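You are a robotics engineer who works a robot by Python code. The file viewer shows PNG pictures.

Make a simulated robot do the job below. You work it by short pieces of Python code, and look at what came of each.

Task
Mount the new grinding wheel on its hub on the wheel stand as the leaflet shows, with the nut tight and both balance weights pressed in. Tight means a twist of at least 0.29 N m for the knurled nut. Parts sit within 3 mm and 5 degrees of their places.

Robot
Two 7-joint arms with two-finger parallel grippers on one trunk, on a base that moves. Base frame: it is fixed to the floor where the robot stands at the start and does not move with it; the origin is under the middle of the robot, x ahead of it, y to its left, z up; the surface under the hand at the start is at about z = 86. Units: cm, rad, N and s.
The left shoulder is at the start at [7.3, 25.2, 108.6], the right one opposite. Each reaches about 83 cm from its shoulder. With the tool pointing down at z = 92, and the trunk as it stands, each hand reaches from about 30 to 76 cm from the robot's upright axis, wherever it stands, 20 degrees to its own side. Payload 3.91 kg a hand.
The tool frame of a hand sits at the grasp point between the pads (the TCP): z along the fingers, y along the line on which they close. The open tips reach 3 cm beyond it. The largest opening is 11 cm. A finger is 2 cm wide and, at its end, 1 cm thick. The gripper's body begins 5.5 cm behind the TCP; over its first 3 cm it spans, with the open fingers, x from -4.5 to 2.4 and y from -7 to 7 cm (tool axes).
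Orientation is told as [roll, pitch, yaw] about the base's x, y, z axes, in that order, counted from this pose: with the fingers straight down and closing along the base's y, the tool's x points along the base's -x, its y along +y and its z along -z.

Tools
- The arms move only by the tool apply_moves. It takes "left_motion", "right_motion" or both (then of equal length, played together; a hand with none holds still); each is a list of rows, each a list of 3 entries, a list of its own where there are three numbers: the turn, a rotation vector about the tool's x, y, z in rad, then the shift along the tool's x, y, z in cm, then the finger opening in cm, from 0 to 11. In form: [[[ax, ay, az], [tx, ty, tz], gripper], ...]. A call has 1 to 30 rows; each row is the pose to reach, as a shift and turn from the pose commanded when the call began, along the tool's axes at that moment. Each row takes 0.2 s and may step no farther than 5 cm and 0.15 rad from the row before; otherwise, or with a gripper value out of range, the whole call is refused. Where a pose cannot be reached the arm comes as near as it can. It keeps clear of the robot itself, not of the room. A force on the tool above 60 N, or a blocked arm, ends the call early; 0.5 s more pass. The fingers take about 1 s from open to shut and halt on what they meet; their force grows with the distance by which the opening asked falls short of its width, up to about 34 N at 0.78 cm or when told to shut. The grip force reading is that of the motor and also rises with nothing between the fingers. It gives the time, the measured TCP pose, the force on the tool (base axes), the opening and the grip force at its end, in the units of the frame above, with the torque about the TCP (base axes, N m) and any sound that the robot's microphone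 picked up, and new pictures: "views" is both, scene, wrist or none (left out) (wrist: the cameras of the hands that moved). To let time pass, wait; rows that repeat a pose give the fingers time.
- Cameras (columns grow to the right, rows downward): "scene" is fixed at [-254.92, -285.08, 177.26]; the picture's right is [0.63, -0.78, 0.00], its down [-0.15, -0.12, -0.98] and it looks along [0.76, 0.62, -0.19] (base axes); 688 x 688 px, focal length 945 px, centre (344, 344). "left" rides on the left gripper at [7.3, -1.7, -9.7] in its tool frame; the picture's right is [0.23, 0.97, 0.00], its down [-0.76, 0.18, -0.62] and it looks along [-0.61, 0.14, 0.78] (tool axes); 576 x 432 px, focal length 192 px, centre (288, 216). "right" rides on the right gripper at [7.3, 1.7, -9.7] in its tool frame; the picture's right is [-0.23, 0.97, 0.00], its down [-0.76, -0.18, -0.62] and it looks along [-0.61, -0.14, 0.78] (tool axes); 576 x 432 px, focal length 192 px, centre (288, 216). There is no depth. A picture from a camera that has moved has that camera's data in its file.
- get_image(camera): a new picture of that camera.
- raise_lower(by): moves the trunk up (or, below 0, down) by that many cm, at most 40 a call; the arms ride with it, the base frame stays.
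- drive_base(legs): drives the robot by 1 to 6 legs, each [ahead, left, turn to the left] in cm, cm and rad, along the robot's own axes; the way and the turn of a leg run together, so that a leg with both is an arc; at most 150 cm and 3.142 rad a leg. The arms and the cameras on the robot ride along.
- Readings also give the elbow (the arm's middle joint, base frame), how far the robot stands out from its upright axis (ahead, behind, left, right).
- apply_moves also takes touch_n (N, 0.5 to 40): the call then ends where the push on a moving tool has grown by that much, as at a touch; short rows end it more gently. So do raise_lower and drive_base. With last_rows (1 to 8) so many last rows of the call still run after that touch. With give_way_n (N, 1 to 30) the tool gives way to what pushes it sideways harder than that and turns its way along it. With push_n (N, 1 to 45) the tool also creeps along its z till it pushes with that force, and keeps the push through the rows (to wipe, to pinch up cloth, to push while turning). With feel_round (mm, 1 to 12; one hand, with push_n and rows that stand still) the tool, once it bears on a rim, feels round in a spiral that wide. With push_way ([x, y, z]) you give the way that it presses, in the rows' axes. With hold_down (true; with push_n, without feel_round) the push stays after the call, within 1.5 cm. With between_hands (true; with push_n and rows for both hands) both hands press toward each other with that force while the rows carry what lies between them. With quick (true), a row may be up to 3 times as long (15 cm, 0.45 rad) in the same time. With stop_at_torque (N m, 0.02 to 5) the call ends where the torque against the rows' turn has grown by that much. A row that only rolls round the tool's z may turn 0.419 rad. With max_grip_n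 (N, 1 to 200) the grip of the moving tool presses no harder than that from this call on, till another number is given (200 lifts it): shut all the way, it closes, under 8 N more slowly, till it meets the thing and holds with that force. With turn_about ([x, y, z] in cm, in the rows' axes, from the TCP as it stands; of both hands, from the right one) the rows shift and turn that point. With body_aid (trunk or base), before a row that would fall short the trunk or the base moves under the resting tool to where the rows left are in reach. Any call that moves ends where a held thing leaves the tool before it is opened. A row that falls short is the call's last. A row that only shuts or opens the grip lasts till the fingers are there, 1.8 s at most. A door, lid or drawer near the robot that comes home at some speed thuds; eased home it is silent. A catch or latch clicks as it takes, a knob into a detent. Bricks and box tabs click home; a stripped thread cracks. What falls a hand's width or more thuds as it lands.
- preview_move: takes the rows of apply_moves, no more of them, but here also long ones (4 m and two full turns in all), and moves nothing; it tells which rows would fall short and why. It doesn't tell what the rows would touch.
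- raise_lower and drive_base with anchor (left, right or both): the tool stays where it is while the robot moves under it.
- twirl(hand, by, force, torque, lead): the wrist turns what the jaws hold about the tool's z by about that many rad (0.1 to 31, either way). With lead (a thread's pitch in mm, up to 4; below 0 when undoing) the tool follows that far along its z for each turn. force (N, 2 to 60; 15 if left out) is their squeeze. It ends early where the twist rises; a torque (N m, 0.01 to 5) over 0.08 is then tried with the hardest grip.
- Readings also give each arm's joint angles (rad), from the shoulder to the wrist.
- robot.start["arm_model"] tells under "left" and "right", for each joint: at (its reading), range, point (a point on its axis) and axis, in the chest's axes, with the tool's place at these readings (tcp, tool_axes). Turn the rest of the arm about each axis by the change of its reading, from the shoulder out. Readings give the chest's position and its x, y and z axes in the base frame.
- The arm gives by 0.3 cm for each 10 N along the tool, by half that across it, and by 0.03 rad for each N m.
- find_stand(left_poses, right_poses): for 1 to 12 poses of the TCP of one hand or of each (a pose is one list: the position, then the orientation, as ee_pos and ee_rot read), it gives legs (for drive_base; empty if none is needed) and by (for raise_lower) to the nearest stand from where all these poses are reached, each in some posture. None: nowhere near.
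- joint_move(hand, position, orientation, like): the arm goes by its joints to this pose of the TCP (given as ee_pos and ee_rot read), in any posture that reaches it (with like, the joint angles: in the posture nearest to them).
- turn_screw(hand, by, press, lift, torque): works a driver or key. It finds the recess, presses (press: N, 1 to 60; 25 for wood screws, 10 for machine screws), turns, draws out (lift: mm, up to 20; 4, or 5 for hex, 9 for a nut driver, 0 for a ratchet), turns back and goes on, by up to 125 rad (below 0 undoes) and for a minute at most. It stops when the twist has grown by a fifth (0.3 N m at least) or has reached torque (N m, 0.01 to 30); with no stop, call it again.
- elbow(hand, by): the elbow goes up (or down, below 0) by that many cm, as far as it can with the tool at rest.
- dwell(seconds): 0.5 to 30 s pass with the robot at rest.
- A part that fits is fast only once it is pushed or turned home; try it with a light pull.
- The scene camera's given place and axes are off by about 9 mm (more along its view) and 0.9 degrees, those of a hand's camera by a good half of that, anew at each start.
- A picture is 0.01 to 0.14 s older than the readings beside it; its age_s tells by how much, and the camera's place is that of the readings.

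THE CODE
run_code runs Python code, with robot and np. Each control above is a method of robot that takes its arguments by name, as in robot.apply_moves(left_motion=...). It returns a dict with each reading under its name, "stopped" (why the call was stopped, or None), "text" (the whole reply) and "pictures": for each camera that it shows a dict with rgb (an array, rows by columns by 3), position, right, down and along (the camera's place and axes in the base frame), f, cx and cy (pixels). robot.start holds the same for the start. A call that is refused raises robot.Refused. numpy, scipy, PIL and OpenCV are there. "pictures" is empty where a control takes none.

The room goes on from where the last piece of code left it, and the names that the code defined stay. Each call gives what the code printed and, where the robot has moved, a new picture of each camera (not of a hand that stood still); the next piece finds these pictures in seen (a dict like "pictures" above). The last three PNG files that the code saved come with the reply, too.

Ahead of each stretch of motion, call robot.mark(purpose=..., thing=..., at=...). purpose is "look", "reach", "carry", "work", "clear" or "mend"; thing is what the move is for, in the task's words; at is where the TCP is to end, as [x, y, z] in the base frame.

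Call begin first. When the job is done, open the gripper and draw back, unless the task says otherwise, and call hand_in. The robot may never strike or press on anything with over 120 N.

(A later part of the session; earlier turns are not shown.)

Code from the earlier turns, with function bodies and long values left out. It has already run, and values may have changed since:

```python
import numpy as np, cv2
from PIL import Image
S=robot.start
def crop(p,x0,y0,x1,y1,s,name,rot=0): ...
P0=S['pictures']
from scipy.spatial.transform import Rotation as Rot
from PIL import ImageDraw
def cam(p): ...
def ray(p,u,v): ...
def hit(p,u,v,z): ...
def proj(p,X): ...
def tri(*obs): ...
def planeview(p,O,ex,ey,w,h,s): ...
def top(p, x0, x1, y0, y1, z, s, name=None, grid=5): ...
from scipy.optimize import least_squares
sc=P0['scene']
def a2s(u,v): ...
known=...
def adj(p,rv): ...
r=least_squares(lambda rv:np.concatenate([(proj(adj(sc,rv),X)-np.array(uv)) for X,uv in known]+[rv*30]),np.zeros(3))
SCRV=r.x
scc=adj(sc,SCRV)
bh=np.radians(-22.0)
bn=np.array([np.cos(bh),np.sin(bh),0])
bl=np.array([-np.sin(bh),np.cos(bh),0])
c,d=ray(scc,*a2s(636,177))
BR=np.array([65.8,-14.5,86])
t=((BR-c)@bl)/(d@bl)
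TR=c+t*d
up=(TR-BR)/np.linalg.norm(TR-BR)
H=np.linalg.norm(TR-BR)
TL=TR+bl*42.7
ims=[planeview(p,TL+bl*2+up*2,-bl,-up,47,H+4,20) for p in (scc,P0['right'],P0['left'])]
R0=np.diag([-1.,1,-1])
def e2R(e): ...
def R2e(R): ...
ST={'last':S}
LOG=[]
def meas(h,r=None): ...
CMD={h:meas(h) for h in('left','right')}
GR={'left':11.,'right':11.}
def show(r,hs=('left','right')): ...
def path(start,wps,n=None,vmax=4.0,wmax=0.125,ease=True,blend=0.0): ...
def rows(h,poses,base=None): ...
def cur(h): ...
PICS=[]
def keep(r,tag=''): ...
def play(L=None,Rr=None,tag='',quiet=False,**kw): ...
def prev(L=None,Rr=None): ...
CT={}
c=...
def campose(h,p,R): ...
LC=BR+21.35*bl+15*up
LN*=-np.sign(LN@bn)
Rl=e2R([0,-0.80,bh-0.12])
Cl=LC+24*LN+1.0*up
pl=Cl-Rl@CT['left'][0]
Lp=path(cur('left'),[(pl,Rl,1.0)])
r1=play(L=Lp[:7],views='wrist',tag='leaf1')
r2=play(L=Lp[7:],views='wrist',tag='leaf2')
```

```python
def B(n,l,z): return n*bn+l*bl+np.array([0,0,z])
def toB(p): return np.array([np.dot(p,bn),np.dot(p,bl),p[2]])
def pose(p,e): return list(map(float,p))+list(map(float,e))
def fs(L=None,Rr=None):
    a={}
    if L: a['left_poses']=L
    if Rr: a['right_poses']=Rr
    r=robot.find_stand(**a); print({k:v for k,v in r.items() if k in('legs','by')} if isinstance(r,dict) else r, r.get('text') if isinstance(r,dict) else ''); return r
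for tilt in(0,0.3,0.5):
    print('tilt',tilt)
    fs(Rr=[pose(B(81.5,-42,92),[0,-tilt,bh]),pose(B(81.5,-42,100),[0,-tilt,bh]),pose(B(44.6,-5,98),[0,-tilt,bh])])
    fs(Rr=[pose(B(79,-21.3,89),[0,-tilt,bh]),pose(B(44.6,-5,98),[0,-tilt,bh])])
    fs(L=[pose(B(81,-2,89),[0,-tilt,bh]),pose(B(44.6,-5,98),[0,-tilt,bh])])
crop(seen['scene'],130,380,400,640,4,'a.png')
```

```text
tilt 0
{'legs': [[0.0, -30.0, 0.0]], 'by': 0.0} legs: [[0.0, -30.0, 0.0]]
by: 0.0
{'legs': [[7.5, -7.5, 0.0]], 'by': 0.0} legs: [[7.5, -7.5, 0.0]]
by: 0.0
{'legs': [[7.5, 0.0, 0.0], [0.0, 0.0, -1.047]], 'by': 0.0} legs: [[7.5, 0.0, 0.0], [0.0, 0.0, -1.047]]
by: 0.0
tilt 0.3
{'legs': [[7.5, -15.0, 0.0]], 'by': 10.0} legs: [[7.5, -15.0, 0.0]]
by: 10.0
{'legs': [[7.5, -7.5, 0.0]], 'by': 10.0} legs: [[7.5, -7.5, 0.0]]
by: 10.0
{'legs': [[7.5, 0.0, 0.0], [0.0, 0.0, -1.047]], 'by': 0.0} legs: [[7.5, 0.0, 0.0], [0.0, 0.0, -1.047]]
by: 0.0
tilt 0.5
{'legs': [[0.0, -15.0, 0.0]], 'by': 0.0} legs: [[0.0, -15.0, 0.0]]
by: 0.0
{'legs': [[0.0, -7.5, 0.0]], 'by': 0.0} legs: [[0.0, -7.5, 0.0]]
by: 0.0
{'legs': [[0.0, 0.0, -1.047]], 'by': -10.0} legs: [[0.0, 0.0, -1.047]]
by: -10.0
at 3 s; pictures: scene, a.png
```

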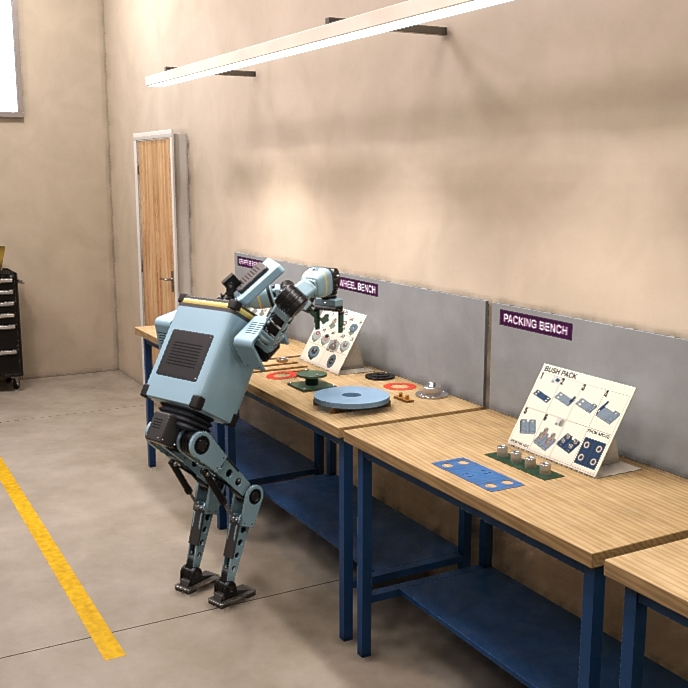

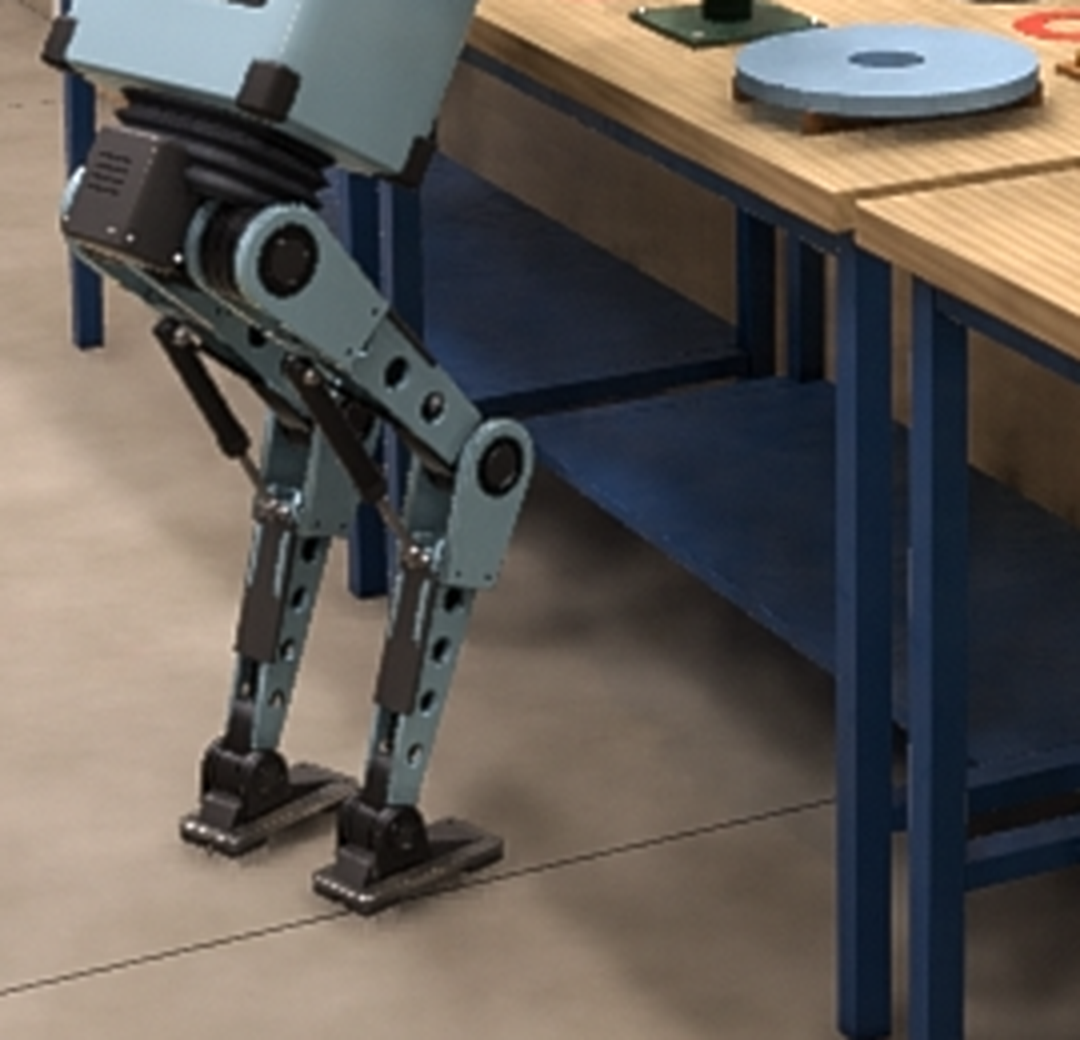

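```python
scc=adj(seen['scene'],SCRV)
def hity(p,u,v,y):
    c,d=ray(p,u,v); return c+d*(y-c[1])/d[1]
print('knee',hity(scc,130+537/4,380+455/4,-15),'toe',hity(scc,130+503/4,380+850/4,-16),'chest low',hity(scc,130+435/4,380+140/4,-17),'chest',hity(scc,130+477/4,380+2/4,-17))
print('shelf',[toB(hit(scc,130+u/4,380+v/4,z)).round(1) for z in(18,22,26) for u,v in((540,440),(835,665))])
print('edge',toB(hit(scc,130+835/4,380+193/4,86)),toB(hit(P0['right'],576,45,86)),toB(hit(P0['right'],380,0,86)),toB(hit(P0['left'],504,149,86)),toB(hit(P0['left'],396,0,86)))
print('back',toB(hit(P0['right'],150,256,86)),toB(hit(P0['left'],0,166,86)))
def Rside(h,a,flip=False,yaw=0):
    s=1 if h=='right' else -1
    d=Rot.from_rotvec([0,0,yaw]).apply(bl*s)
    z=d*np.cos(a)+np.array([0,0,-np.sin(a)]); x=Rot.from_rotvec([0,0,yaw]).apply(-bn)*(-1 if flip else 1); y=np.cross(z,x)
    return np.c_[x,y,z]
def relpose(p,R,n,l):
    # the pose as it would stand to the robot, if the robot stood at (n,l) facing the bench
    Rz=Rot.from_rotvec([0,0,-bh]).as_matrix()
    return pose(Rz@(p-B(n,l,0)),R2e(Rz@R))
D=lambda yaw=0,tilt=0:e2R([0,-tilt,bh+yaw])
a=np.radians(35)
T={'hub':('right',B(81.5,-42,91),D(0,.0)),'hubt':('right',B(81.5,-42,91),D(0,.25)),'hubt up':('right',B(81.5,-42,99),D(0,.25)),'hub@stand':('right',B(44.6,-5,102),D(0.3,.25)),
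'blotB':('right',B(74,-22,89),D(0,0)),'flange':('left',B(81,-2,90),D(0,.0)),'flanget':('left',B(81,-2,90),D(0,.25)),'flange@':('left',B(44.6,-5,104),D(0,.25)),'nut':('left',B(55.7,49.5,89.5),D(0.6,0)),'nut@':('left',B(44.6,-5,104),D(0,0)),
'w':('right',B(67.4,-44,91),D()),'w@':('right',B(44.6,0.5,103),D(0.6)),'blotA':('left',B(42.3,26,89),D())}
for h,s in(('right',-1),('left',1)):
    for fl in(0,1):
        T['wh0'+h+str(fl)]=(h,B(44.2,-41.3+s*16,90.7),Rside(h,a,fl)); T['wh1'+h+str(fl)]=(h,B(44.6,-5+s*16,103),Rside(h,a,fl))
for n,l in((6,-22),(10,-22)):
    print('stand',n,l)
    for k,(h,p,R) in T.items():
        r=robot.find_stand(**{h+'_poses':[relpose(p,R,n,l)]}); print('  ',k,None if r is None else (r.get('legs'),r.get('by')))
```

```text
knee [ 16.43349477 -15.          42.82374544] toe [  9.60012515 -16.           0.99632884] chest low [  0.52463059 -17.          80.63775587] chest [  6.67183711 -17.          93.7724562 ]
shelf [array([51.2, 62.3, 18. ]), array([ 50.3, -19.5,  18. ]), array([46.7, 51.7, 22. ]), array([ 45.8, -28.1,  22. ]), array([42.1, 41.1, 26. ]), array([ 41.3, -36.6,  26. ])]
edge [ 24.19751847 -68.69127721  86.        ] [24.09272033 15.16496579 86.        ] [ 24.32896645 -17.84845244  86.        ] [23.78922027 57.76364804 86.        ] [23.963303   21.50158471 86.        ]
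back [ 88.757556   -66.72167074  86.        ] [ 89.2921074  -28.31031989  86.        ]
stand 6 -22
   hub ([[7.5, 7.5, 0.0], [0.0, 0.0, 0.524]], 0.0)
   hubt ([[15.0, 7.5, 0.0]], 0.0)
   hubt up ([[15.0, 7.5, 0.0]], 0.0)
   hub@stand ([], 10.0)
   blotB ([[15.0, 7.5, 0.0]], 0.0)
   flange ([[15.0, 0.0, 0.0], [0.0, 0.0, -0.262]], 0.0)
   flanget ([[15.0, 7.5, 0.0]], 0.0)
   flange@ ([], 0.0)
   nut ([[7.5, 15.0, 0.0]], 0.0)
   nut@ ([], 0.0)
   w ([[7.5, 0.0, 0.0]], 0.0)
   w@ ([[0.0, 15.0, 0.0]], 0.0)
   blotA ([], 0.0)
   wh0right0 ([], 0.0)
   wh1right0 ([], 0.0)
   wh0right1 ([], 0.0)
   wh1right1 ([], 0.0)
   wh0left0 ([], 0.0)
   wh1left0 ([], 0.0)
   wh0left1 ([], 0.0)
   wh1left1 ([], 0.0)
stand 10 -22
   hub ([[15.0, 7.5, 0.0]], 0.0)
   hubt ([[7.5, 0.0, 0.0]], 0.0)
   hubt up ([[15.0, 7.5, 0.0]], 0.0)
   hub@stand ([], 10.0)
   blotB ([[7.5, 7.5, 0.0]], -10.0)
   flange ([[15.0, 7.5, 0.0]], 0.0)
   flanget ([[7.5, 0.0, 0.0]], 0.0)
   flange@ ([], 0.0)
   nut ([[7.5, 7.5, 0.0]], 0.0)
   nut@ ([], 0.0)
   w ([], 0.0)
   w@ ([[0.0, 0.0, 0.262]], 0.0)
   blotA ([], 0.0)
   wh0right0 ([], 0.0)
   wh1right0 ([], 0.0)
   wh0right1 ([], 0.0)
   wh1right1 ([], 0.0)
   wh0left0 ([], 0.0)
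   wh1left0 ([], 0.0)
   wh0left1 ([], 0.0)
   wh1left1 ([], 0.0)
at 3 s; pictures: scene
```

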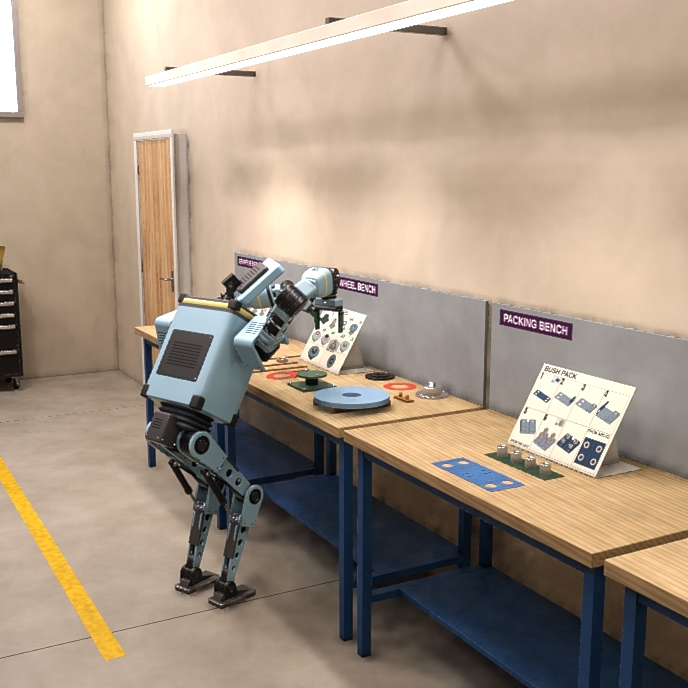

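```python
AM=S['arm_model']
def fk_chest(h,q):
    m=AM[h];R=np.eye(3);t=np.zeros(3);J=[]
    for i in range(7):
        ax=np.array(m['axis'][i]);ax=ax/np.linalg.norm(ax);pt=np.array(m['point'][i])
        J.append((R@pt+t,R@ax))
        Ri=Rot.from_rotvec(ax*(q[i]-m['at'][i])).as_matrix()
        t=R@(pt-Ri@pt)+t;R=R@Ri
    return R@np.array(m['tcp'])+t,R@np.array(m['tool_axes']).T,J
def chest(r=None):
    r=r or ST['last'];return np.array(r['chest position']),np.array(r['chest axes']).T
def chest_at(n,l,hd=None):
    hd=bh if hd is None else hd
    Rz=Rot.from_rotvec([0,0,hd]).as_matrix();c,R=chest(S);return B(n,l,0)+Rz@(c-[0.13,-0.06,0]),Rz@R
def fk(h,q,ch=None):
    c,Rc=ch or chest();p,R,J=fk_chest(h,q);return c+Rc@p,Rc@R,[(c+Rc@a,Rc@b) for a,b in J]
for h in('left','right'):
    p,R,J=fk(h,ST['last'][h+'_joint angles']);print(p,R2e(R),meas(h)[0],J[3][0])
print(np.array(AM['right']['tool_axes']),chest()[1])
```

```text
[ 73.24459277   6.01405136 110.18402866] [-0.00121637 -0.80413118 -0.5021509 ] [ 73.07   5.9  110.3 ] [ 39.39188878  32.82247939 115.20832401]
[ 27.20847829 -41.81161162 117.13814281] [-0.0011992  -0.00157816 -0.00053616] [ 26.96 -41.92 117.21] [ -2.21233713 -49.09495891 130.16831263]
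[[-8.592e-01 -1.000e-04 -5.116e-01]
 [-1.000e-04  1.000e+00  0.000e+00]
 [ 5.116e-01  1.000e-04 -8.592e-01]] [[ 8.623e-01  1.000e-04  5.064e-01]
 [-1.000e-04  1.000e+00  0.000e+00]
 [-5.064e-01  0.000e+00  8.623e-01]]
at 3 s; pictures: none, as the robot has not moved
```

```python
RNG={h:np.array(AM[h]['range']) for h in AM}
_AX={h:[np.array(a)/np.linalg.norm(a) for a in AM[h]['axis']] for h in AM}
def _rot(ax,t):
    K=np.array([[0,-ax[2],ax[1]],[ax[2],0,-ax[0]],[-ax[1],ax[0],0]]);return np.eye(3)+np.sin(t)*K+(1-np.cos(t))*K@K
def fk_chest(h,q):
    m=AM[h];R=np.eye(3);t=np.zeros(3);J=[]
    for i in range(7):
        ax=_AX[h][i];pt=np.array(m['point'][i]);J.append((R@pt+t,R@ax))
        Ri=_rot(ax,q[i]-m['at'][i]);t=R@(pt-Ri@pt)+t;R=R@Ri
    return R@np.array(m['tcp'])+t,R@np.array(m['tool_axes']).T,J
def ik(h,p,R,q0,ch,it=60,center=0.0):
    q=np.array(q0,float);lo,hi=RNG[h].T
    for _ in range(it):
        pp,RR,J=fk(h,q,ch);e=np.r_[(p-pp)/30,Rot.from_matrix(R@RR.T).as_rotvec()]
        Jm=np.array([np.r_[np.cross(a,pp-o)/30,a] for o,a in J]).T
        W=np.clip(np.minimum(q-lo,hi-q)/0.3,0.02,1)
        Ji=(W[:,None]*Jm.T)@np.linalg.inv(Jm@(W[:,None]*Jm.T)+1e-4*np.eye(6))
        g=np.clip(0.45-(q-lo),0,None)-np.clip(0.45-(hi-q),0,None)
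        dq=Ji@e+center*(np.eye(7)-np.linalg.pinv(Jm)@Jm)@g
        dq*=min(1,0.3/np.abs(dq).max()) if np.abs(dq).max()>0 else 1
        q=np.clip(q+dq,lo,hi)
        if np.linalg.norm(e)<2e-4 and np.abs(dq).max()<2e-3:break
    pp,RR,J=fk(h,q,ch)
    return q,np.linalg.norm(p-pp),Rot.from_matrix(R@RR.T).magnitude(),J[3][0]
def marg(h,q): m=np.minimum(q-RNG[h][:,0],RNG[h][:,1]-q);return round(m.min(),2),int(m.argmin())+1
Q0={'left':[2.3,0.5,-1.3,1.3,1.6,-1.8,1.2],'right':[2.3,0.5,1.3,1.3,-1.6,-1.8,-1.2]}
for n,l in((11,-22),(14,-22)):
    ch=chest_at(n,l);print('stand',n,l)
    for k,(h,p,R) in T.items():
        out=[]
        for q0 in (ST['last'][h+'_joint angles'],Q0[h]):
            q,ep,er,el=ik(h,p,R,q0,ch,150,0.5);out.append('%.1f %.2f %s q%s el%s'%(ep,er,marg(h,q),q.round(1),toB(el).round(0)))
        print('  %-10s'%k,' || '.join(out))
```

```text
1.1  2.6  1.7  0.8  1.5 -1.6  0.5] el[ 48. -63. 108.] || 0.0 0.00 (np.float64(0.13), 2) q[ 2.  -0.3  0.9  0.5 -0.9 -1.8 -0.1] el[ 51. -40. 106.]
  hubt       9.3 0.15 (np.float64(0.0), 2) q[-1.   2.6  1.5  1.1  1.4 -1.4  0.7] el[ 48. -63. 109.] || 0.0 0.00 (np.float64(0.4), 6) q[ 1.9  0.3 -1.1  1.   1.  -1.6  0.6] el[ 50. -56. 103.]
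  hubt up    10.1 0.17 (np.float64(0.0), 2) q[-0.9  2.6  1.6  1.   1.5 -1.5  0.6] el[ 47. -63. 113.] || 0.0 0.00 (np.float64(0.36), 6) q[ 2.1  0.4 -1.2  1.   1.2 -1.6  0.6] el[ 50. -56. 109.]
  hub@stand  26.7 0.74 (np.float64(0.0), 2) q[-0.6  2.6  1.6  2.   1.7 -1.4  1.9] el[ 45. -63. 122.] || 22.9 2.94 (np.float64(0.0), 2) q[ 2.5 -0.4 -2.6  0.2 -2.9 -2.  -3. ] el[ 47. -33. 119.]
  blotB      24.8 0.46 (np.float64(0.0), 2) q[-1.2  2.6  1.8  1.2  1.4 -1.7  1.1] el[ 48. -63. 106.] || 0.0 0.00 (np.float64(0.37), 2) q[ 2.1 -0.  -1.5  0.8  1.5 -1.6  0.8] el[ 51. -43. 108.]
  flange     0.0 0.00 (np.float64(0.43), 6) q[ 2.1  0.2 -1.6  0.6  1.6 -1.6  0.4] el[ 51.   7. 109.] || 0.0 0.00 (np.float64(0.42), 6) q[ 2.1  0.2 -1.5  0.6  1.6 -1.6  0.4] el[ 51.   7. 109.]
  flanget    0.0 0.00 (np.float64(0.64), 6) q[ 2.1  0.4 -1.6  1.1  1.4 -1.4  0.7] el[ 50.  14. 109.] || 0.0 0.00 (np.float64(0.58), 6) q[ 2.   0.4 -1.5  1.1  1.3 -1.4  0.6] el[ 50.  14. 107.]
  flange@    0.0 0.00 (np.float64(0.05), 4) q[ 2.6  0.8 -1.5  2.5  1.9 -1.6  1.7] el[ 40.  26. 120.] || 0.0 0.00 (np.float64(0.05), 4) q[ 2.6  0.8 -1.5  2.5  1.9 -1.6  1.7] el[ 40.  26. 120.]
  nut        0.0 0.00 (np.float64(0.44), 6) q[ 2.1  1.4 -1.6  1.   1.6 -1.6  0.2] el[ 28.  35. 109.] || 0.0 0.00 (np.float64(0.41), 6) q[ 2.   1.4 -1.4  1.   1.5 -1.6  0.2] el[ 28.  35. 108.]
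  nut@       0.0 0.00 (np.float64(0.19), 4) q[ 2.6  0.8 -1.5  2.3  2.1 -1.6  1.5] el[ 41.  25. 120.] || 0.0 0.00 (np.float64(0.19), 4) q[ 2.6  0.8 -1.5  2.3  2.1 -1.6  1.5] el[ 41.  25. 120.]
  w          0.0 0.00 (np.float64(0.09), 2) q[-0.8  2.5  1.3  1.6  1.8 -1.4  0.9] el[ 46. -65. 115.] || 11.1 0.27 (np.float64(0.0), 2) q[ 1.5 -0.4  0.6  1.6 -1.  -2.  -0.7] el[ 46. -36.  94.]
  w@         32.7 0.87 (np.float64(0.0), 2) q[-0.6  2.6  1.7  1.8  1.9 -1.4  1.5] el[ 45. -63. 120.] || 18.8 3.09 (np.float64(0.0), 2) q[ 2.1 -0.4 -2.1  0.1 -2.9 -2.  -3. ] el[ 48. -32. 108.]
  blotA      0.0 0.00 (np.float64(0.26), 4) q[ 2.1  1.8 -1.6  2.3  1.6 -1.6  0.4] el[ 13.  36. 108.] || 0.0 0.00 (np.float64(0.26), 4) q[ 1.9  1.8 -1.4  2.3  1.6 -1.5  0.4] el[ 13.  36. 110.]
  wh0right0  0.0 0.00 (np.float64(0.4), 5) q[ 2.   1.8 -1.7  2.1  2.5 -1.2  0. ] el[ 15. -80. 109.] || 0.0 0.00 (np.float64(0.3), 6) q[ 2.6  0.   2.2  2.1 -2.  -1.7 -1.8] el[ 48. -51. 123.]
  wh1right0  0.0 0.00 (np.float64(0.11), 4) q[-0.7  2.4  1.5  2.4  1.7 -0.5  1.7] el[ 44. -67. 116.] || 20.2 0.62 (np.float64(0.0), 1) q[ 3.  -0.4  2.6  2.5 -1.4 -1.7 -1.1] el[ 41. -36. 131.]
  wh0right1  0.0 0.00 (np.float64(0.11), 5) q[ 0.8  1.9 -0.7  2.1  2.7 -1.   2.9] el[ 18. -80. 117.] || 0.0 0.00 (np.float64(0.3), 6) q[ 2.6  0.   2.2  2.1 -2.  -1.7  1.4] el[ 48. -51. 123.]
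  wh1right1  1.4 0.79 (np.float64(0.0), 2) q[-0.2  2.6  0.9  2.4  2.9 -0.1  3. ] el[ 39. -63. 130.] || 20.2 0.62 (np.float64(0.0), 1) q[ 3.  -0.4  2.6  2.5 -1.4 -1.7  2. ] el[ 41. -36. 131.]
  wh0left0   0.0 0.00 (np.float64(0.15), 4) q[ 1.7  0.6 -1.4  2.4  1.1 -0.8  1.7] el[45. 21. 98.] || 0.0 0.00 (np.float64(0.15), 4) q[ 1.6  0.6 -1.3  2.4  1.2 -0.9  1.7] el[43. 20. 95.]
  wh1left0   0.0 0.00 (np.float64(0.35), 4) q[ 2.5  1.7 -1.7  2.2  2.5 -1.3  0.4] el[ 16.  37. 107.] || 0.0 0.00 (np.float64(0.35), 5) q[ 2.4  1.7 -1.6  2.2  2.5 -1.3  0.4] el[ 16.  37. 108.]
  wh0left1   0.0 0.00 (np.float64(0.15), 4) q[ 2.2  0.6 -2.   2.4  0.9 -0.4 -1. ] el[ 47.  20. 111.] || 1.1 0.48 (np.float64(0.0), 5) q[ 2.5  0.4 -2.3  2.4  2.9  0.2  3. ] el[ 48.  15. 119.]
  wh1left1   0.0 0.00 (np.float64(0.3), 7) q[ 2.5  1.7 -1.8  2.2  2.5 -1.4 -2.7] el[ 16.  37. 107.] || 1.3 0.11 (np.float64(0.0), 5) q[ 0.9  2.  -0.5  2.2  2.9 -1.1  3. ] el[ 16.  33. 123.]
stand 14 -22
  hub        11.4 0.19 (np.float64(0.0), 2) q[-1.   2.6  1.6  1.   1.6 -1.6  0.6] el[ 51. -63. 109.] || 0.0 0.00 (np.float64(0.0), 6) q[ 1.7 -0.2  0.4  0.9 -0.5 -2.  -0.1] el[ 53. -40.  99.]
  hubt       4.5 0.08 (np.float64(0.0), 2) q[-1.   2.6  1.5  1.2  1.4 -1.4  0.8] el[ 51. -63. 110.] || 0.0 0.00 (np.float64(0.43), 6) q[ 1.9  0.5 -1.2  1.2  1.2 -1.6  0.7] el[ 52. -60. 104.]
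  hubt up    5.3 0.09 (np.float64(0.0), 2) q[-0.9  2.6  1.6  1.2  1.5 -1.5  0.7] el[ 50. -63. 113.] || 0.1 0.01 (np.float64(0.0), 6) q[ 1.7 -0.3  0.4  1.2 -0.6 -2.  -0.2] el[ 52. -37. 100.]
  hub@stand  26.5 0.78 (np.float64(0.0), 2) q[-0.5  2.6  1.7  2.1  1.7 -1.4  2. ] el[ 47. -63. 123.] || 23.5 2.86 (np.float64(0.0), 2) q[ 2.6 -0.4 -2.4  0.3 -2.9 -2.  -3. ] el[ 49. -32. 121.]
  blotB      22.1 0.42 (np.float64(0.0), 1) q[-1.2  2.6  1.8  1.3  1.5 -1.7  1.2] el[ 51. -63. 106.] || 0.0 0.00 (np.float64(0.43), 6) q[ 2.1  0.1 -1.6  1.   1.5 -1.6  1. ] el[ 55. -46. 108.]
  flange     0.0 0.00 (np.float64(0.44), 6) q[ 2.1  0.4 -1.6  0.9  1.6 -1.6  0.6] el[ 54.  12. 109.] || 0.0 0.00 (np.float64(0.43), 6) q[ 2.1  0.4 -1.6  0.9  1.6 -1.6  0.6] el[ 54.  12. 109.]
  flanget    0.0 0.00 (np.float64(0.63), 6) q[ 2.1  0.5 -1.6  1.3  1.4 -1.4  0.8] el[ 52.  17. 109.] || 0.0 0.00 (np.float64(0.56), 6) q[ 2.   0.5 -1.5  1.3  1.3 -1.4  0.8] el[ 52.  17. 107.]
  flange@    1.0 0.03 (np.float64(0.0), 4) q[ 2.6  0.8 -1.4  2.5  1.9 -1.6  1.7] el[ 43.  26. 120.] || 1.0 0.03 (np.float64(0.0), 4) q[ 2.6  0.8 -1.4  2.5  1.9 -1.6  1.7] el[ 43.  26. 120.]
  nut        0.0 0.00 (np.float64(0.44), 6) q[ 2.1  1.5 -1.6  1.1  1.6 -1.6  0.2] el[ 28.  36. 109.] || 0.0 0.00 (np.float64(0.42), 6) q[ 2.   1.5 -1.4  1.1  1.5 -1.6  0.2] el[ 28.  36. 108.]
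  nut@       0.0 0.00 (np.float64(0.11), 4) q[ 2.6  0.8 -1.5  2.4  2.1 -1.6  1.6] el[ 43.  26. 120.] || 0.0 0.00 (np.float64(0.11), 4) q[ 2.6  0.8 -1.5  2.4  2.1 -1.6  1.6] el[ 43.  26. 120.]
  w          0.0 0.00 (np.float64(0.15), 2) q[-0.8  2.4  1.2  1.7  1.7 -1.4  1. ] el[ 47. -67. 115.] || 13.9 0.36 (np.float64(0.0), 2) q[ 1.5 -0.4  0.6  1.8 -1.1 -2.  -0.8] el[ 48. -36.  92.]
  w@         32.2 0.88 (np.float64(0.0), 2) q[-0.6  2.6  1.7  1.9  1.9 -1.3  1.6] el[ 48. -63. 122.] || 21.2 3.08 (np.float64(0.0), 2) q[ 2.2 -0.4 -2.1  0.1 -2.9 -2.  -3. ] el[ 51. -32. 108.]
  blotA      0.0 0.00 (np.float64(0.19), 4) q[ 2.1  1.9 -1.6  2.3  1.6 -1.6  0.4] el[ 13.  36. 108.] || 0.0 0.00 (np.float64(0.19), 4) q[ 1.9  1.9 -1.4  2.3  1.6 -1.5  0.4] el[ 13.  36. 111.]
  wh0right0  0.0 0.00 (np.float64(0.34), 4) q[ 2.   1.8 -1.7  2.2  2.4 -1.2  0. ] el[ 15. -80. 109.] || 0.0 0.00 (np.float64(0.32), 6) q[ 2.6  0.1  2.2  2.2 -2.1 -1.7 -1.9] el[ 51. -52. 123.]
  wh1right0  0.0 0.00 (np.float64(0.02), 4) q[-0.7  2.4  1.5  2.5  1.5 -0.5  1.9] el[ 47. -67. 117.] || 20.8 0.55 (np.float64(0.0), 1) q[ 3.  -0.4  2.6  2.5 -1.4 -1.7 -1.2] el[ 44. -36. 131.]
  wh0right1  0.0 0.00 (np.float64(0.13), 5) q[ 1.   1.9 -1.   2.2  2.7 -1.   2.8] el[ 18. -79. 117.] || 0.0 0.00 (np.float64(0.32), 6) q[ 2.6  0.1  2.2  2.2 -2.1 -1.7  1.3] el[ 51. -52. 123.]
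  wh1right1  1.0 0.83 (np.float64(0.0), 2) q[-0.1  2.6  0.9  2.5  2.9 -0.   3. ] el[ 41. -63. 130.] || 20.8 0.55 (np.float64(0.0), 1) q[ 3.  -0.4  2.6  2.5 -1.4 -1.7  2. ] el[ 44. -36. 131.]
  wh0left0   0.0 0.00 (np.float64(0.06), 4) q[ 1.7  0.6 -1.5  2.5  1.  -0.8  1.8] el[47. 21. 97.] || 0.0 0.00 (np.float64(0.06), 4) q[ 1.6  0.6 -1.3  2.5  1.  -0.9  1.8] el[46. 20. 94.]
  wh1left0   0.0 0.00 (np.float64(0.27), 4) q[ 2.5  1.8 -1.7  2.2  2.5 -1.4  0.5] el[ 16.  36. 106.] || 0.0 0.00 (np.float64(0.27), 4) q[ 2.5  1.8 -1.7  2.2  2.5 -1.4  0.5] el[ 16.  36. 106.]
  wh0left1   0.0 0.00 (np.float64(0.06), 4) q[ 2.2  0.6 -1.9  2.5  0.8 -0.5 -0.8] el[ 50.  19. 110.] || 1.7 0.48 (np.float64(0.0), 5) q[ 2.5  0.4 -2.2  2.5  2.9  0.3  3. ] el[ 51.  15. 119.]
  wh1left1   0.0 0.00 (np.float64(0.27), 4) q[ 2.6  1.8 -1.8  2.2  2.5 -1.4 -2.7] el[ 16.  36. 106.] || 1.2 0.09 (np.float64(0.0), 5) q[ 1.1  2.1 -0.7  2.2  2.9 -1.1  3. ] el[ 16.  33. 123.]
at 3 s; pictures: none, as the robot has not moved
```

```python
Q0={'left':[2.2,0.6,-1.4,1.5,1.6,-1.6,1.0],'right':[2.2,0.6,-1.4,1.5,1.6,-1.6,1.0]}
T={'hub':('right',B(81.5,-42,91),D(0,.0)),'hubt':('right',B(81.5,-42,91),D(0,.2)),'hub@stand':('right',B(44.6,-5,102),D(0.3,.2)),'hub@stand0':('right',B(44.6,-5,102),D(0.3,.0)),
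'blotB':('right',B(74,-22,89),D(0,0)),'blotB@':('right',B(44.6,-10,103),D(0,0)),'flange':('left',B(81,-2,90),D(0,.0)),'flanget':('left',B(81,-2,90),D(0,.2)),'flange@':('left',B(44.6,-5,104),D(0,.2)),'nut':('left',B(55.7,49.5,89.5),D(0.6,0)),'nut@':('left',B(44.6,-5,104),D(0,0)),
'w':('right',B(67.4,-44,91),D()),'w@':('right',B(44.6,0.5,103),D(0.6)),'blotA':('left',B(42.3,26,89),D())}
for h,s in(('right',-1),('left',1)):
    T['wh0'+h]=(h,B(44.2,-41.3+s*16,90.7),Rside(h,a,0)); T['wh1'+h]=(h,B(44.6,-5+s*16,103),Rside(h,a,0))
for n,l in((8,-22),(10,-22),(10,-17)):
    ch=chest_at(n,l);print('stand',n,l)
    for k,(h,p,R) in T.items():
        q,ep,er,el=ik(h,p,R,Q0[h],ch,150,0.5);print('  %-10s'%k,'%.1f %.2f m%.2f j%d q%s el%s'%(ep,er,*marg(h,q),q.round(1),toB(el).round(0)))
```

```text
stand 8 -22
  hub        2.0 0.02 m0.30 j4 q[ 2.1  0.1 -1.6  0.3  1.6 -1.6  0.3] el[ 49. -47. 109.]
  hubt       0.0 0.00 m0.58 j6 q[ 2.1  0.2 -1.5  0.6  1.4 -1.4  0.4] el[ 48. -52. 109.]
  hub@stand  0.0 0.00 m0.18 j2 q[ 2.5 -0.2 -1.5  1.6  1.7 -1.5  1.5] el[ 45. -37. 120.]
  hub@stand0 0.0 0.00 m0.15 j2 q[ 2.5 -0.3 -1.5  1.4  1.9 -1.6  1.4] el[ 44. -36. 120.]
  blotB      0.0 0.00 m0.19 j2 q[ 2.1 -0.2 -1.5  0.4  1.5 -1.6  0.6] el[ 47. -37. 108.]
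  blotB@     0.0 0.00 m0.30 j2 q[ 2.5 -0.1 -1.5  1.6  2.  -1.6  1.7] el[ 46. -41. 121.]
  flange     1.6 0.01 m0.30 j4 q[ 2.1  0.1 -1.6  0.3  1.6 -1.6  0.3] el[ 49.   3. 109.]
  flanget    0.0 0.00 m0.59 j6 q[ 2.1  0.2 -1.5  0.7  1.4 -1.4  0.5] el[ 48.   9. 108.]
  flange@    0.0 0.00 m0.16 j4 q[ 2.6  0.8 -1.5  2.3  1.9 -1.6  1.5] el[ 38.  26. 120.]
  nut        0.0 0.00 m0.42 j6 q[ 2.1  1.2 -1.5  0.8  1.5 -1.6  0.2] el[ 29.  34. 108.]
  nut@       0.0 0.00 m0.29 j4 q[ 2.6  0.8 -1.6  2.2  2.  -1.6  1.4] el[ 38.  25. 120.]
  w          0.0 0.00 m0.44 j6 q[ 2.2  0.6 -1.6  1.4  1.6 -1.6  0.8] el[ 44. -64. 110.]
  w@         2.1 0.04 m0.00 j2 q[ 2.5 -0.4 -1.6  1.1  2.  -1.6  1. ] el[ 42. -31. 121.]
  blotA      0.0 0.00 m0.35 j4 q[ 2.   1.7 -1.5  2.2  1.6 -1.5  0.4] el[ 13.  37. 109.]
  wh0right   0.0 0.00 m0.37 j5 q[ 1.8  1.7 -1.5  2.   2.5 -1.1  0. ] el[ 15. -81. 109.]
  wh1right   0.0 0.00 m0.21 j4 q[ 1.9  0.7 -1.2  2.3  1.6 -0.9  1.6] el[ 43. -66. 105.]
  wh0left    0.0 0.00 m0.24 j4 q[ 1.7  0.6 -1.4  2.3  1.3 -0.8  1.6] el[41. 21. 97.]
  wh1left    0.0 0.00 m0.33 j5 q[ 2.   1.6 -1.3  2.1  2.5 -1.3  0.4] el[ 16.  37. 109.]
stand 10 -22
  hub        0.2 0.00 m0.13 j4 q[ 2.1 -0.  -1.7  0.2  1.7 -1.6  0.2] el[ 51. -44. 109.]
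  hubt       0.0 0.00 m0.57 j6 q[ 2.1  0.3 -1.5  0.9  1.4 -1.4  0.5] el[ 50. -55. 109.]
  hub@stand  0.0 0.00 m0.17 j2 q[ 2.5 -0.2 -1.5  1.6  1.8 -1.5  1.5] el[ 46. -37. 121.]
  hub@stand0 0.0 0.00 m0.15 j2 q[ 2.5 -0.3 -1.5  1.5  1.9 -1.6  1.4] el[ 46. -36. 120.]
  blotB      0.0 0.00 m0.33 j2 q[ 2.1 -0.1 -1.6  0.7  1.5 -1.6  0.8] el[ 50. -42. 108.]
  blotB@     0.0 0.00 m0.30 j2 q[ 2.5 -0.1 -1.5  1.6  2.  -1.6  1.8] el[ 48. -41. 121.]
  flange     0.0 0.00 m0.35 j4 q[ 2.1  0.1 -1.5  0.4  1.5 -1.6  0.3] el[ 51.   4. 109.]
  flanget    0.0 0.00 m0.58 j6 q[ 2.1  0.3 -1.5  0.9  1.4 -1.4  0.6] el[ 50.  12. 108.]
  flange@    0.0 0.00 m0.11 j4 q[ 2.6  0.8 -1.5  2.4  1.9 -1.6  1.6] el[ 39.  26. 120.]
  nut        0.0 0.00 m0.42 j6 q[ 2.   1.3 -1.5  0.9  1.5 -1.6  0.2] el[ 29.  35. 108.]
  nut@       0.0 0.00 m0.22 j4 q[ 2.6  0.8 -1.5  2.3  2.  -1.6  1.5] el[ 40.  25. 120.]
  w          0.0 0.00 m0.44 j6 q[ 2.2  0.7 -1.6  1.5  1.6 -1.6  0.9] el[ 45. -65. 110.]
  w@         1.8 0.03 m0.00 j2 q[ 2.6 -0.4 -1.6  1.2  2.  -1.6  1. ] el[ 44. -31. 121.]
  blotA      0.0 0.00 m0.29 j4 q[ 2.   1.8 -1.5  2.2  1.6 -1.5  0.4] el[ 13.  36. 109.]
  wh0right   0.0 0.00 m0.40 j5 q[ 2.   1.7 -1.7  2.1  2.5 -1.2  0. ] el[ 15. -80. 108.]
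  wh1right   0.0 0.00 m0.15 j4 q[ 1.9  0.7 -1.2  2.4  1.6 -0.9  1.7] el[ 44. -66. 105.]
  wh0left    0.0 0.00 m0.18 j4 q[ 1.7  0.6 -1.4  2.3  1.2 -0.8  1.7] el[43. 21. 97.]
  wh1left    0.0 0.00 m0.34 j5 q[ 2.3  1.7 -1.6  2.1  2.5 -1.3  0.4] el[ 16.  37. 108.]
stand 10 -17
  hub        0.0 0.00 m0.20 j4 q[ 2.1  0.1 -1.5  0.2  1.5 -1.6  0.1] el[ 51. -43. 109.]
  hubt       0.0 0.00 m0.57 j6 q[ 2.1  0.4 -1.5  0.9  1.4 -1.4  0.5] el[ 49. -53. 108.]
  hub@stand  0.0 0.00 m0.31 j2 q[ 2.5 -0.1 -1.5  1.8  1.7 -1.6  1.6] el[ 48. -36. 120.]
  hub@stand0 0.0 0.00 m0.30 j2 q[ 2.5 -0.1 -1.5  1.7  1.9 -1.6  1.5] el[ 48. -36. 120.]
  blotB      0.0 0.00 m0.43 j6 q[ 2.1  0.1 -1.5  0.9  1.5 -1.6  0.8] el[ 51. -42. 108.]
  blotB@     0.0 0.00 m0.44 j6 q[ 2.5  0.  -1.5  1.8  2.  -1.6  1.8] el[ 48. -41. 121.]
  flange     0.4 0.00 m0.31 j4 q[ 2.1  0.  -1.6  0.3  1.6 -1.6  0.3] el[ 51.   5. 109.]
  flanget    0.0 0.00 m0.58 j6 q[ 2.1  0.2 -1.5  0.8  1.4 -1.4  0.6] el[ 50.  13. 108.]
  flange@    0.0 0.00 m0.17 j4 q[ 2.6  0.6 -1.5  2.3  1.9 -1.6  1.7] el[ 43.  26. 121.]
  nut        0.0 0.00 m0.43 j6 q[ 2.   1.4 -1.5  1.2  1.6 -1.6  0.4] el[ 26.  40. 108.]
  nut@       0.0 0.00 m0.28 j4 q[ 2.5  0.6 -1.5  2.2  2.  -1.6  1.6] el[ 43.  26. 121.]
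  w          0.0 0.00 m0.44 j6 q[ 2.2  0.8 -1.6  1.5  1.6 -1.6  0.8] el[ 43. -63. 110.]
  w@         0.0 0.00 m0.13 j2 q[ 2.5 -0.3 -1.5  1.4  2.  -1.6  1.1] el[ 46. -30. 121.]
  blotA      0.0 0.00 m0.18 j4 q[ 2.   1.7 -1.5  2.3  1.6 -1.5  0.6] el[ 16.  42. 109.]
  wh0right   0.0 0.00 m0.40 j5 q[ 2.2  1.8 -1.9  1.9  2.5 -1.3 -0. ] el[ 14. -75. 107.]
  wh1right   0.0 0.00 m0.10 j4 q[ 1.9  0.9 -1.1  2.4  1.7 -0.9  1.5] el[ 41. -66. 105.]
  wh0left    0.0 0.00 m0.27 j4 q[ 1.7  0.5 -1.4  2.2  1.1 -0.8  1.8] el[46. 21. 97.]
  wh1left    0.0 0.00 m0.27 j4 q[ 1.8  1.6 -1.1  2.2  2.5 -1.2  0.5] el[ 18.  42. 110.]
at 3 s; pictures: none, as the robot has not moved
```

```python
NS,LS=10,-17
pL=np.array([35.,41.,105.]);RL=e2R([0,0,-0.25])
Lp=path(cur('left'),[(pL,RL,5.5)],vmax=4.3)
r=prev(L=Lp)
if 'every row' in r['text']:
    robot.mark(purpose='reach',thing='first blotter',at=B(NS+35,LS+41,105).round(1).tolist())
    play(L=Lp,views='wrist',tag='retract')
    tgt=B(NS,LS,0);x,y,th=ST['last']['robot x, y, heading']
    print(tgt,x,y,th)
```

```text
every row is in reach
t 6.3 stopped None
left [34.91, 41.01, 104.93] [-0.001, -0.005, -0.255] F [0.5, 0.6, 0.0] T [0.0, 0.01, 0.0] w 5.41 gf 0.1 q [2.405, 1.485, -1.358, 2.169, 1.899, -1.965, 0.501] elbow [12.75, 58.01, 111.25]
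left joints allow a turn about the tool's z of: [3.491, -2.443] | trunk travel left (down, up): [-35.0, 16.4] | robot x, y, heading: [0.13, -0.06, 0.001]
[  2.90352646 -19.50819146   0.        ] 0.13 -0.06 0.001
at 6 s; pictures: scene, left
```

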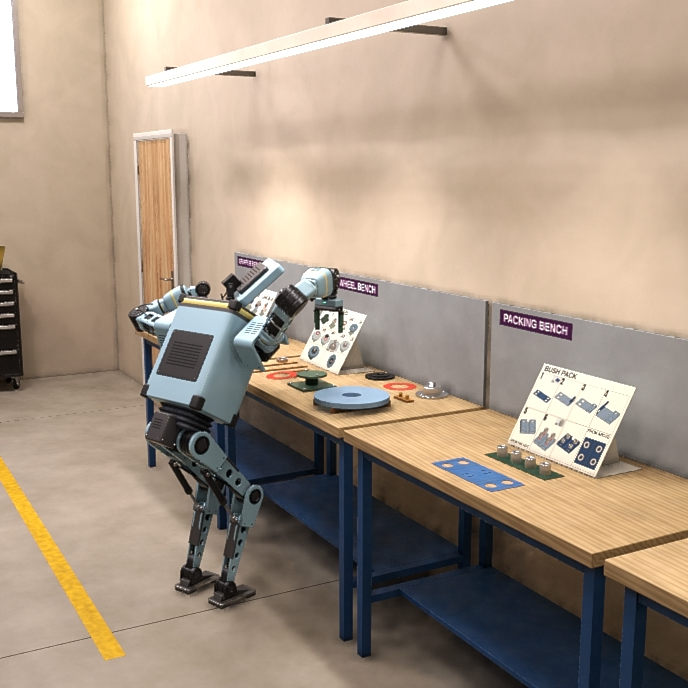

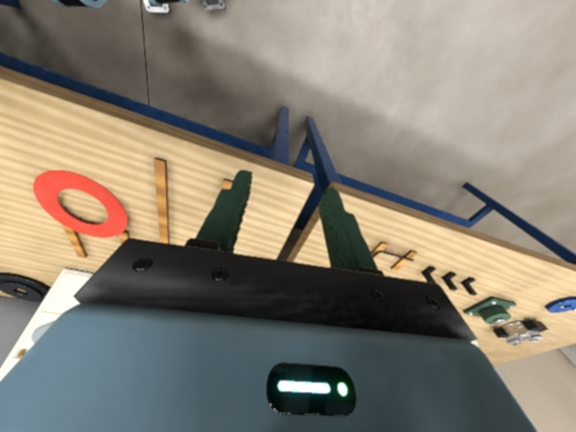

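```python
robot.mark(purpose='reach',thing='hub',at=B(NS+27,LS-42,117).round(1).tolist())
r=robot.drive_base(legs=[[6.4,-18.7,bh]]);keep(r,'drive');show(r)
for h in CMD: CMD[h]=meas(h)
print(toB(np.array(r['robot x, y, heading'])*[1,1,0]))
def grab(c,tag=''):
    r=robot.get_image(camera=c);p=dict(r['pictures'][c]);p['cam']=c;p['tag']=tag
    if c!='scene': p['tool']=meas(c,r) if c+'_ee_pos' in r else meas(c)
    PICS.append(p);return p
pr=grab('right','afterdrive');pl_=grab('left','afterdrive')
Image.fromarray(pr['rgb']).resize((1152,864),Image.LANCZOS).save('a.png');Image.fromarray(pl_['rgb']).resize((1152,864),Image.LANCZOS).save('b.png')
```

```text
t 8.7 stopped None
left [50.43, 5.78, 105.03] [0.0, -0.006, -0.637] F [-0.1, 0.0, 0.3] T [-0.01, -0.02, 0.0] w 5.41 gf 0.1 q [2.405, 1.484, -1.358, 2.169, 1.897, -1.967, 0.503] elbow [36.52, 29.74, 111.14]
right [12.07, -68.13, 117.07] [0.001, -0.001, -0.384] F [0.3, -0.8, 0.4] T [-0.01, 0.01, 0.03] w 10.98 gf 0.0 q [1.089, 2.346, -0.08, 2.082, 2.429, -1.695, 0.307] elbow [-17.71, -63.54, 130.08]
trunk travel left (down, up): [-35.2, 16.2] | robot x, y, heading: [2.89, -19.41, -0.382]
[  9.95067532 -16.91402556  -0.        ]
at 9 s; pictures: scene, right, left, a.png, b.png
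```

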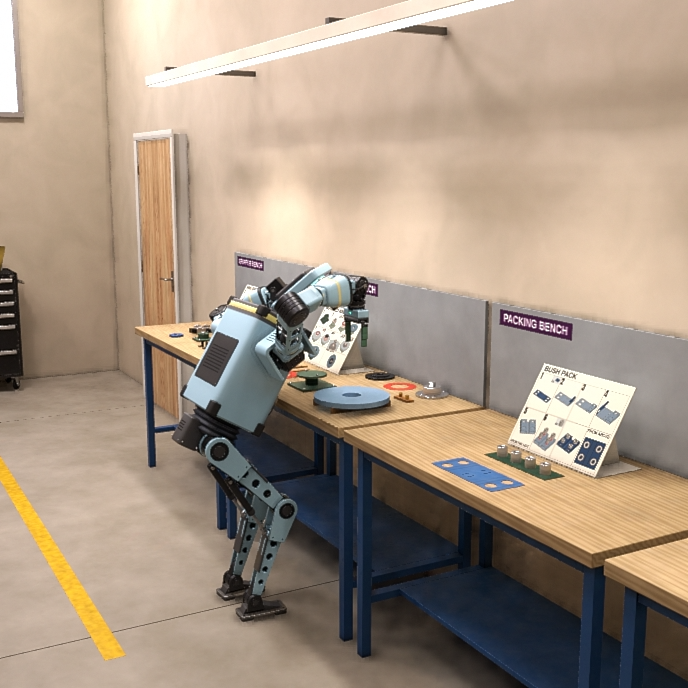

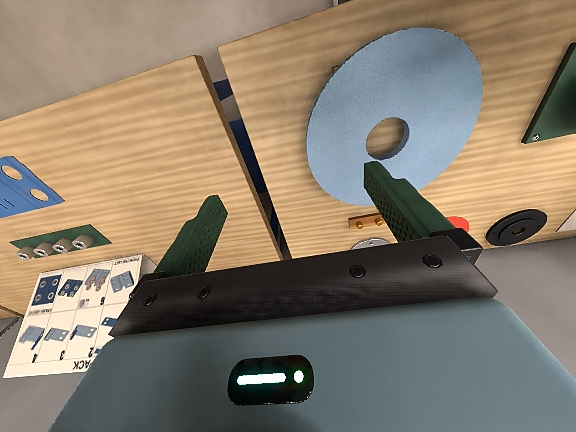

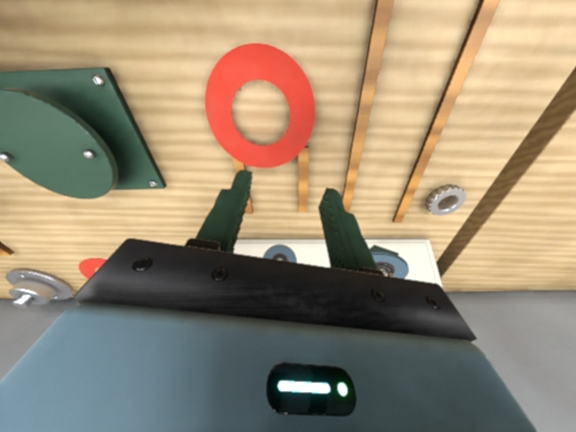

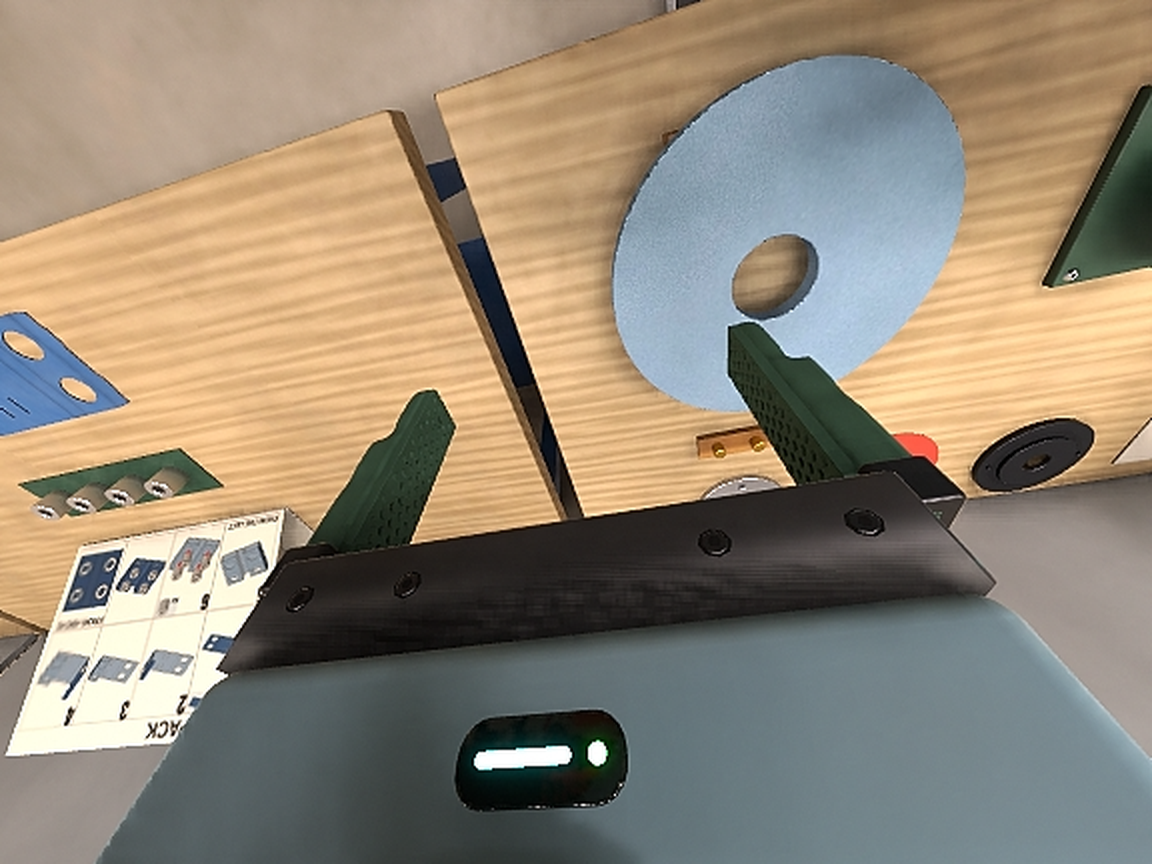

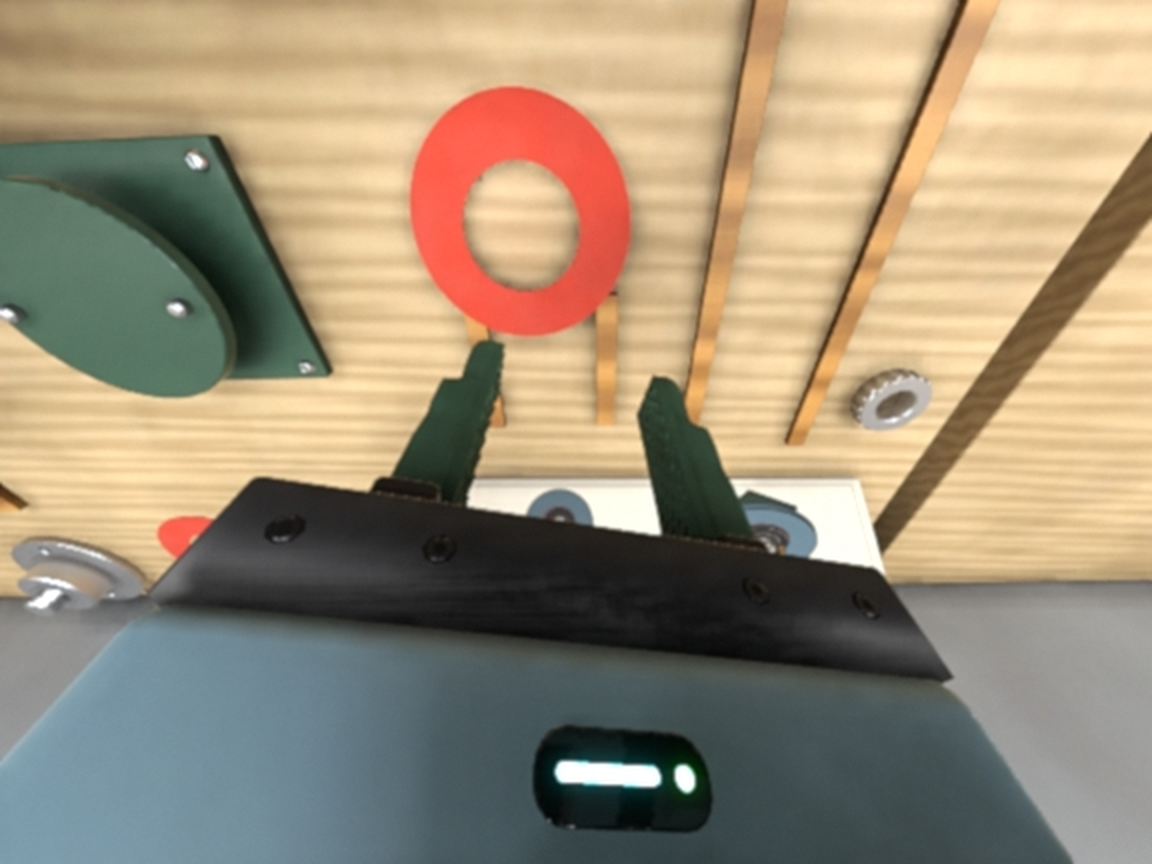

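```python
def topB(p,n0,n1,l0,l1,z,s,name=None,grid=5):
    im=Image.fromarray(planeview(p,B(n1,l1,z),-bl,-bn,l1-l0,n1-n0,s)); d=ImageDraw.Draw(im)
    if grid:
        for x in np.arange(np.ceil(n0/grid)*grid,n1+1e-6,grid):
            d.text((2,(n1-x)*s-5),'%g'%x,fill=(255,0,255))
            for y in np.arange(np.ceil(l0/grid)*grid,l1+1e-6,grid):
                u,v=(l1-y)*s,(n1-x)*s; d.line([u-2,v,u+2,v],fill=(255,0,255)); d.line([u,v-2,u,v+2],fill=(255,0,255))
        for y in np.arange(np.ceil(l0/grid)*grid,l1+1e-6,grid): d.text(((l1-y)*s-5,2),'%g'%y,fill=(255,0,255))
    if name: im.save(name)
    return im
def side(ims,name):
    W=sum(i.width for i in ims);Hh=max(i.height for i in ims);o=Image.new('RGB',(W,Hh));x=0
    for i in ims:o.paste(i,(x,0));x+=i.width
    o.save(name)
for h in('left','right'):
    P0[h]['cam']=h;P0[h]['tool']=meas(h,S);P0[h]['tag']='start'
print([(i,p['cam'],p['tag']) for i,p in enumerate(PICS)])
pret=[p for p in PICS if p['tag']=='retract'][0]
side([topB(p,30,62,10,32,86,16,grid=2) for p in(P0['left'],pret,pl_,P0['right'])],'a.png')
side([topB(p,25,92,-62,-22,86,14) for p in(P0['right'],pr)],'b.png')
side([topB(p,72,92,-52,-32,86.8,22,grid=2) for p in(P0['right'],pr,pl_)],'c.png')
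```

```text
[(0, 'left', 'leaf1'), (1, 'left', 'leaf2'), (2, 'left', 'retract'), (3, 'scene', 'drive'), (4, 'right', 'afterdrive'), (5, 'left', 'afterdrive')]
at 9 s; pictures: a.png, b.png, c.png
```

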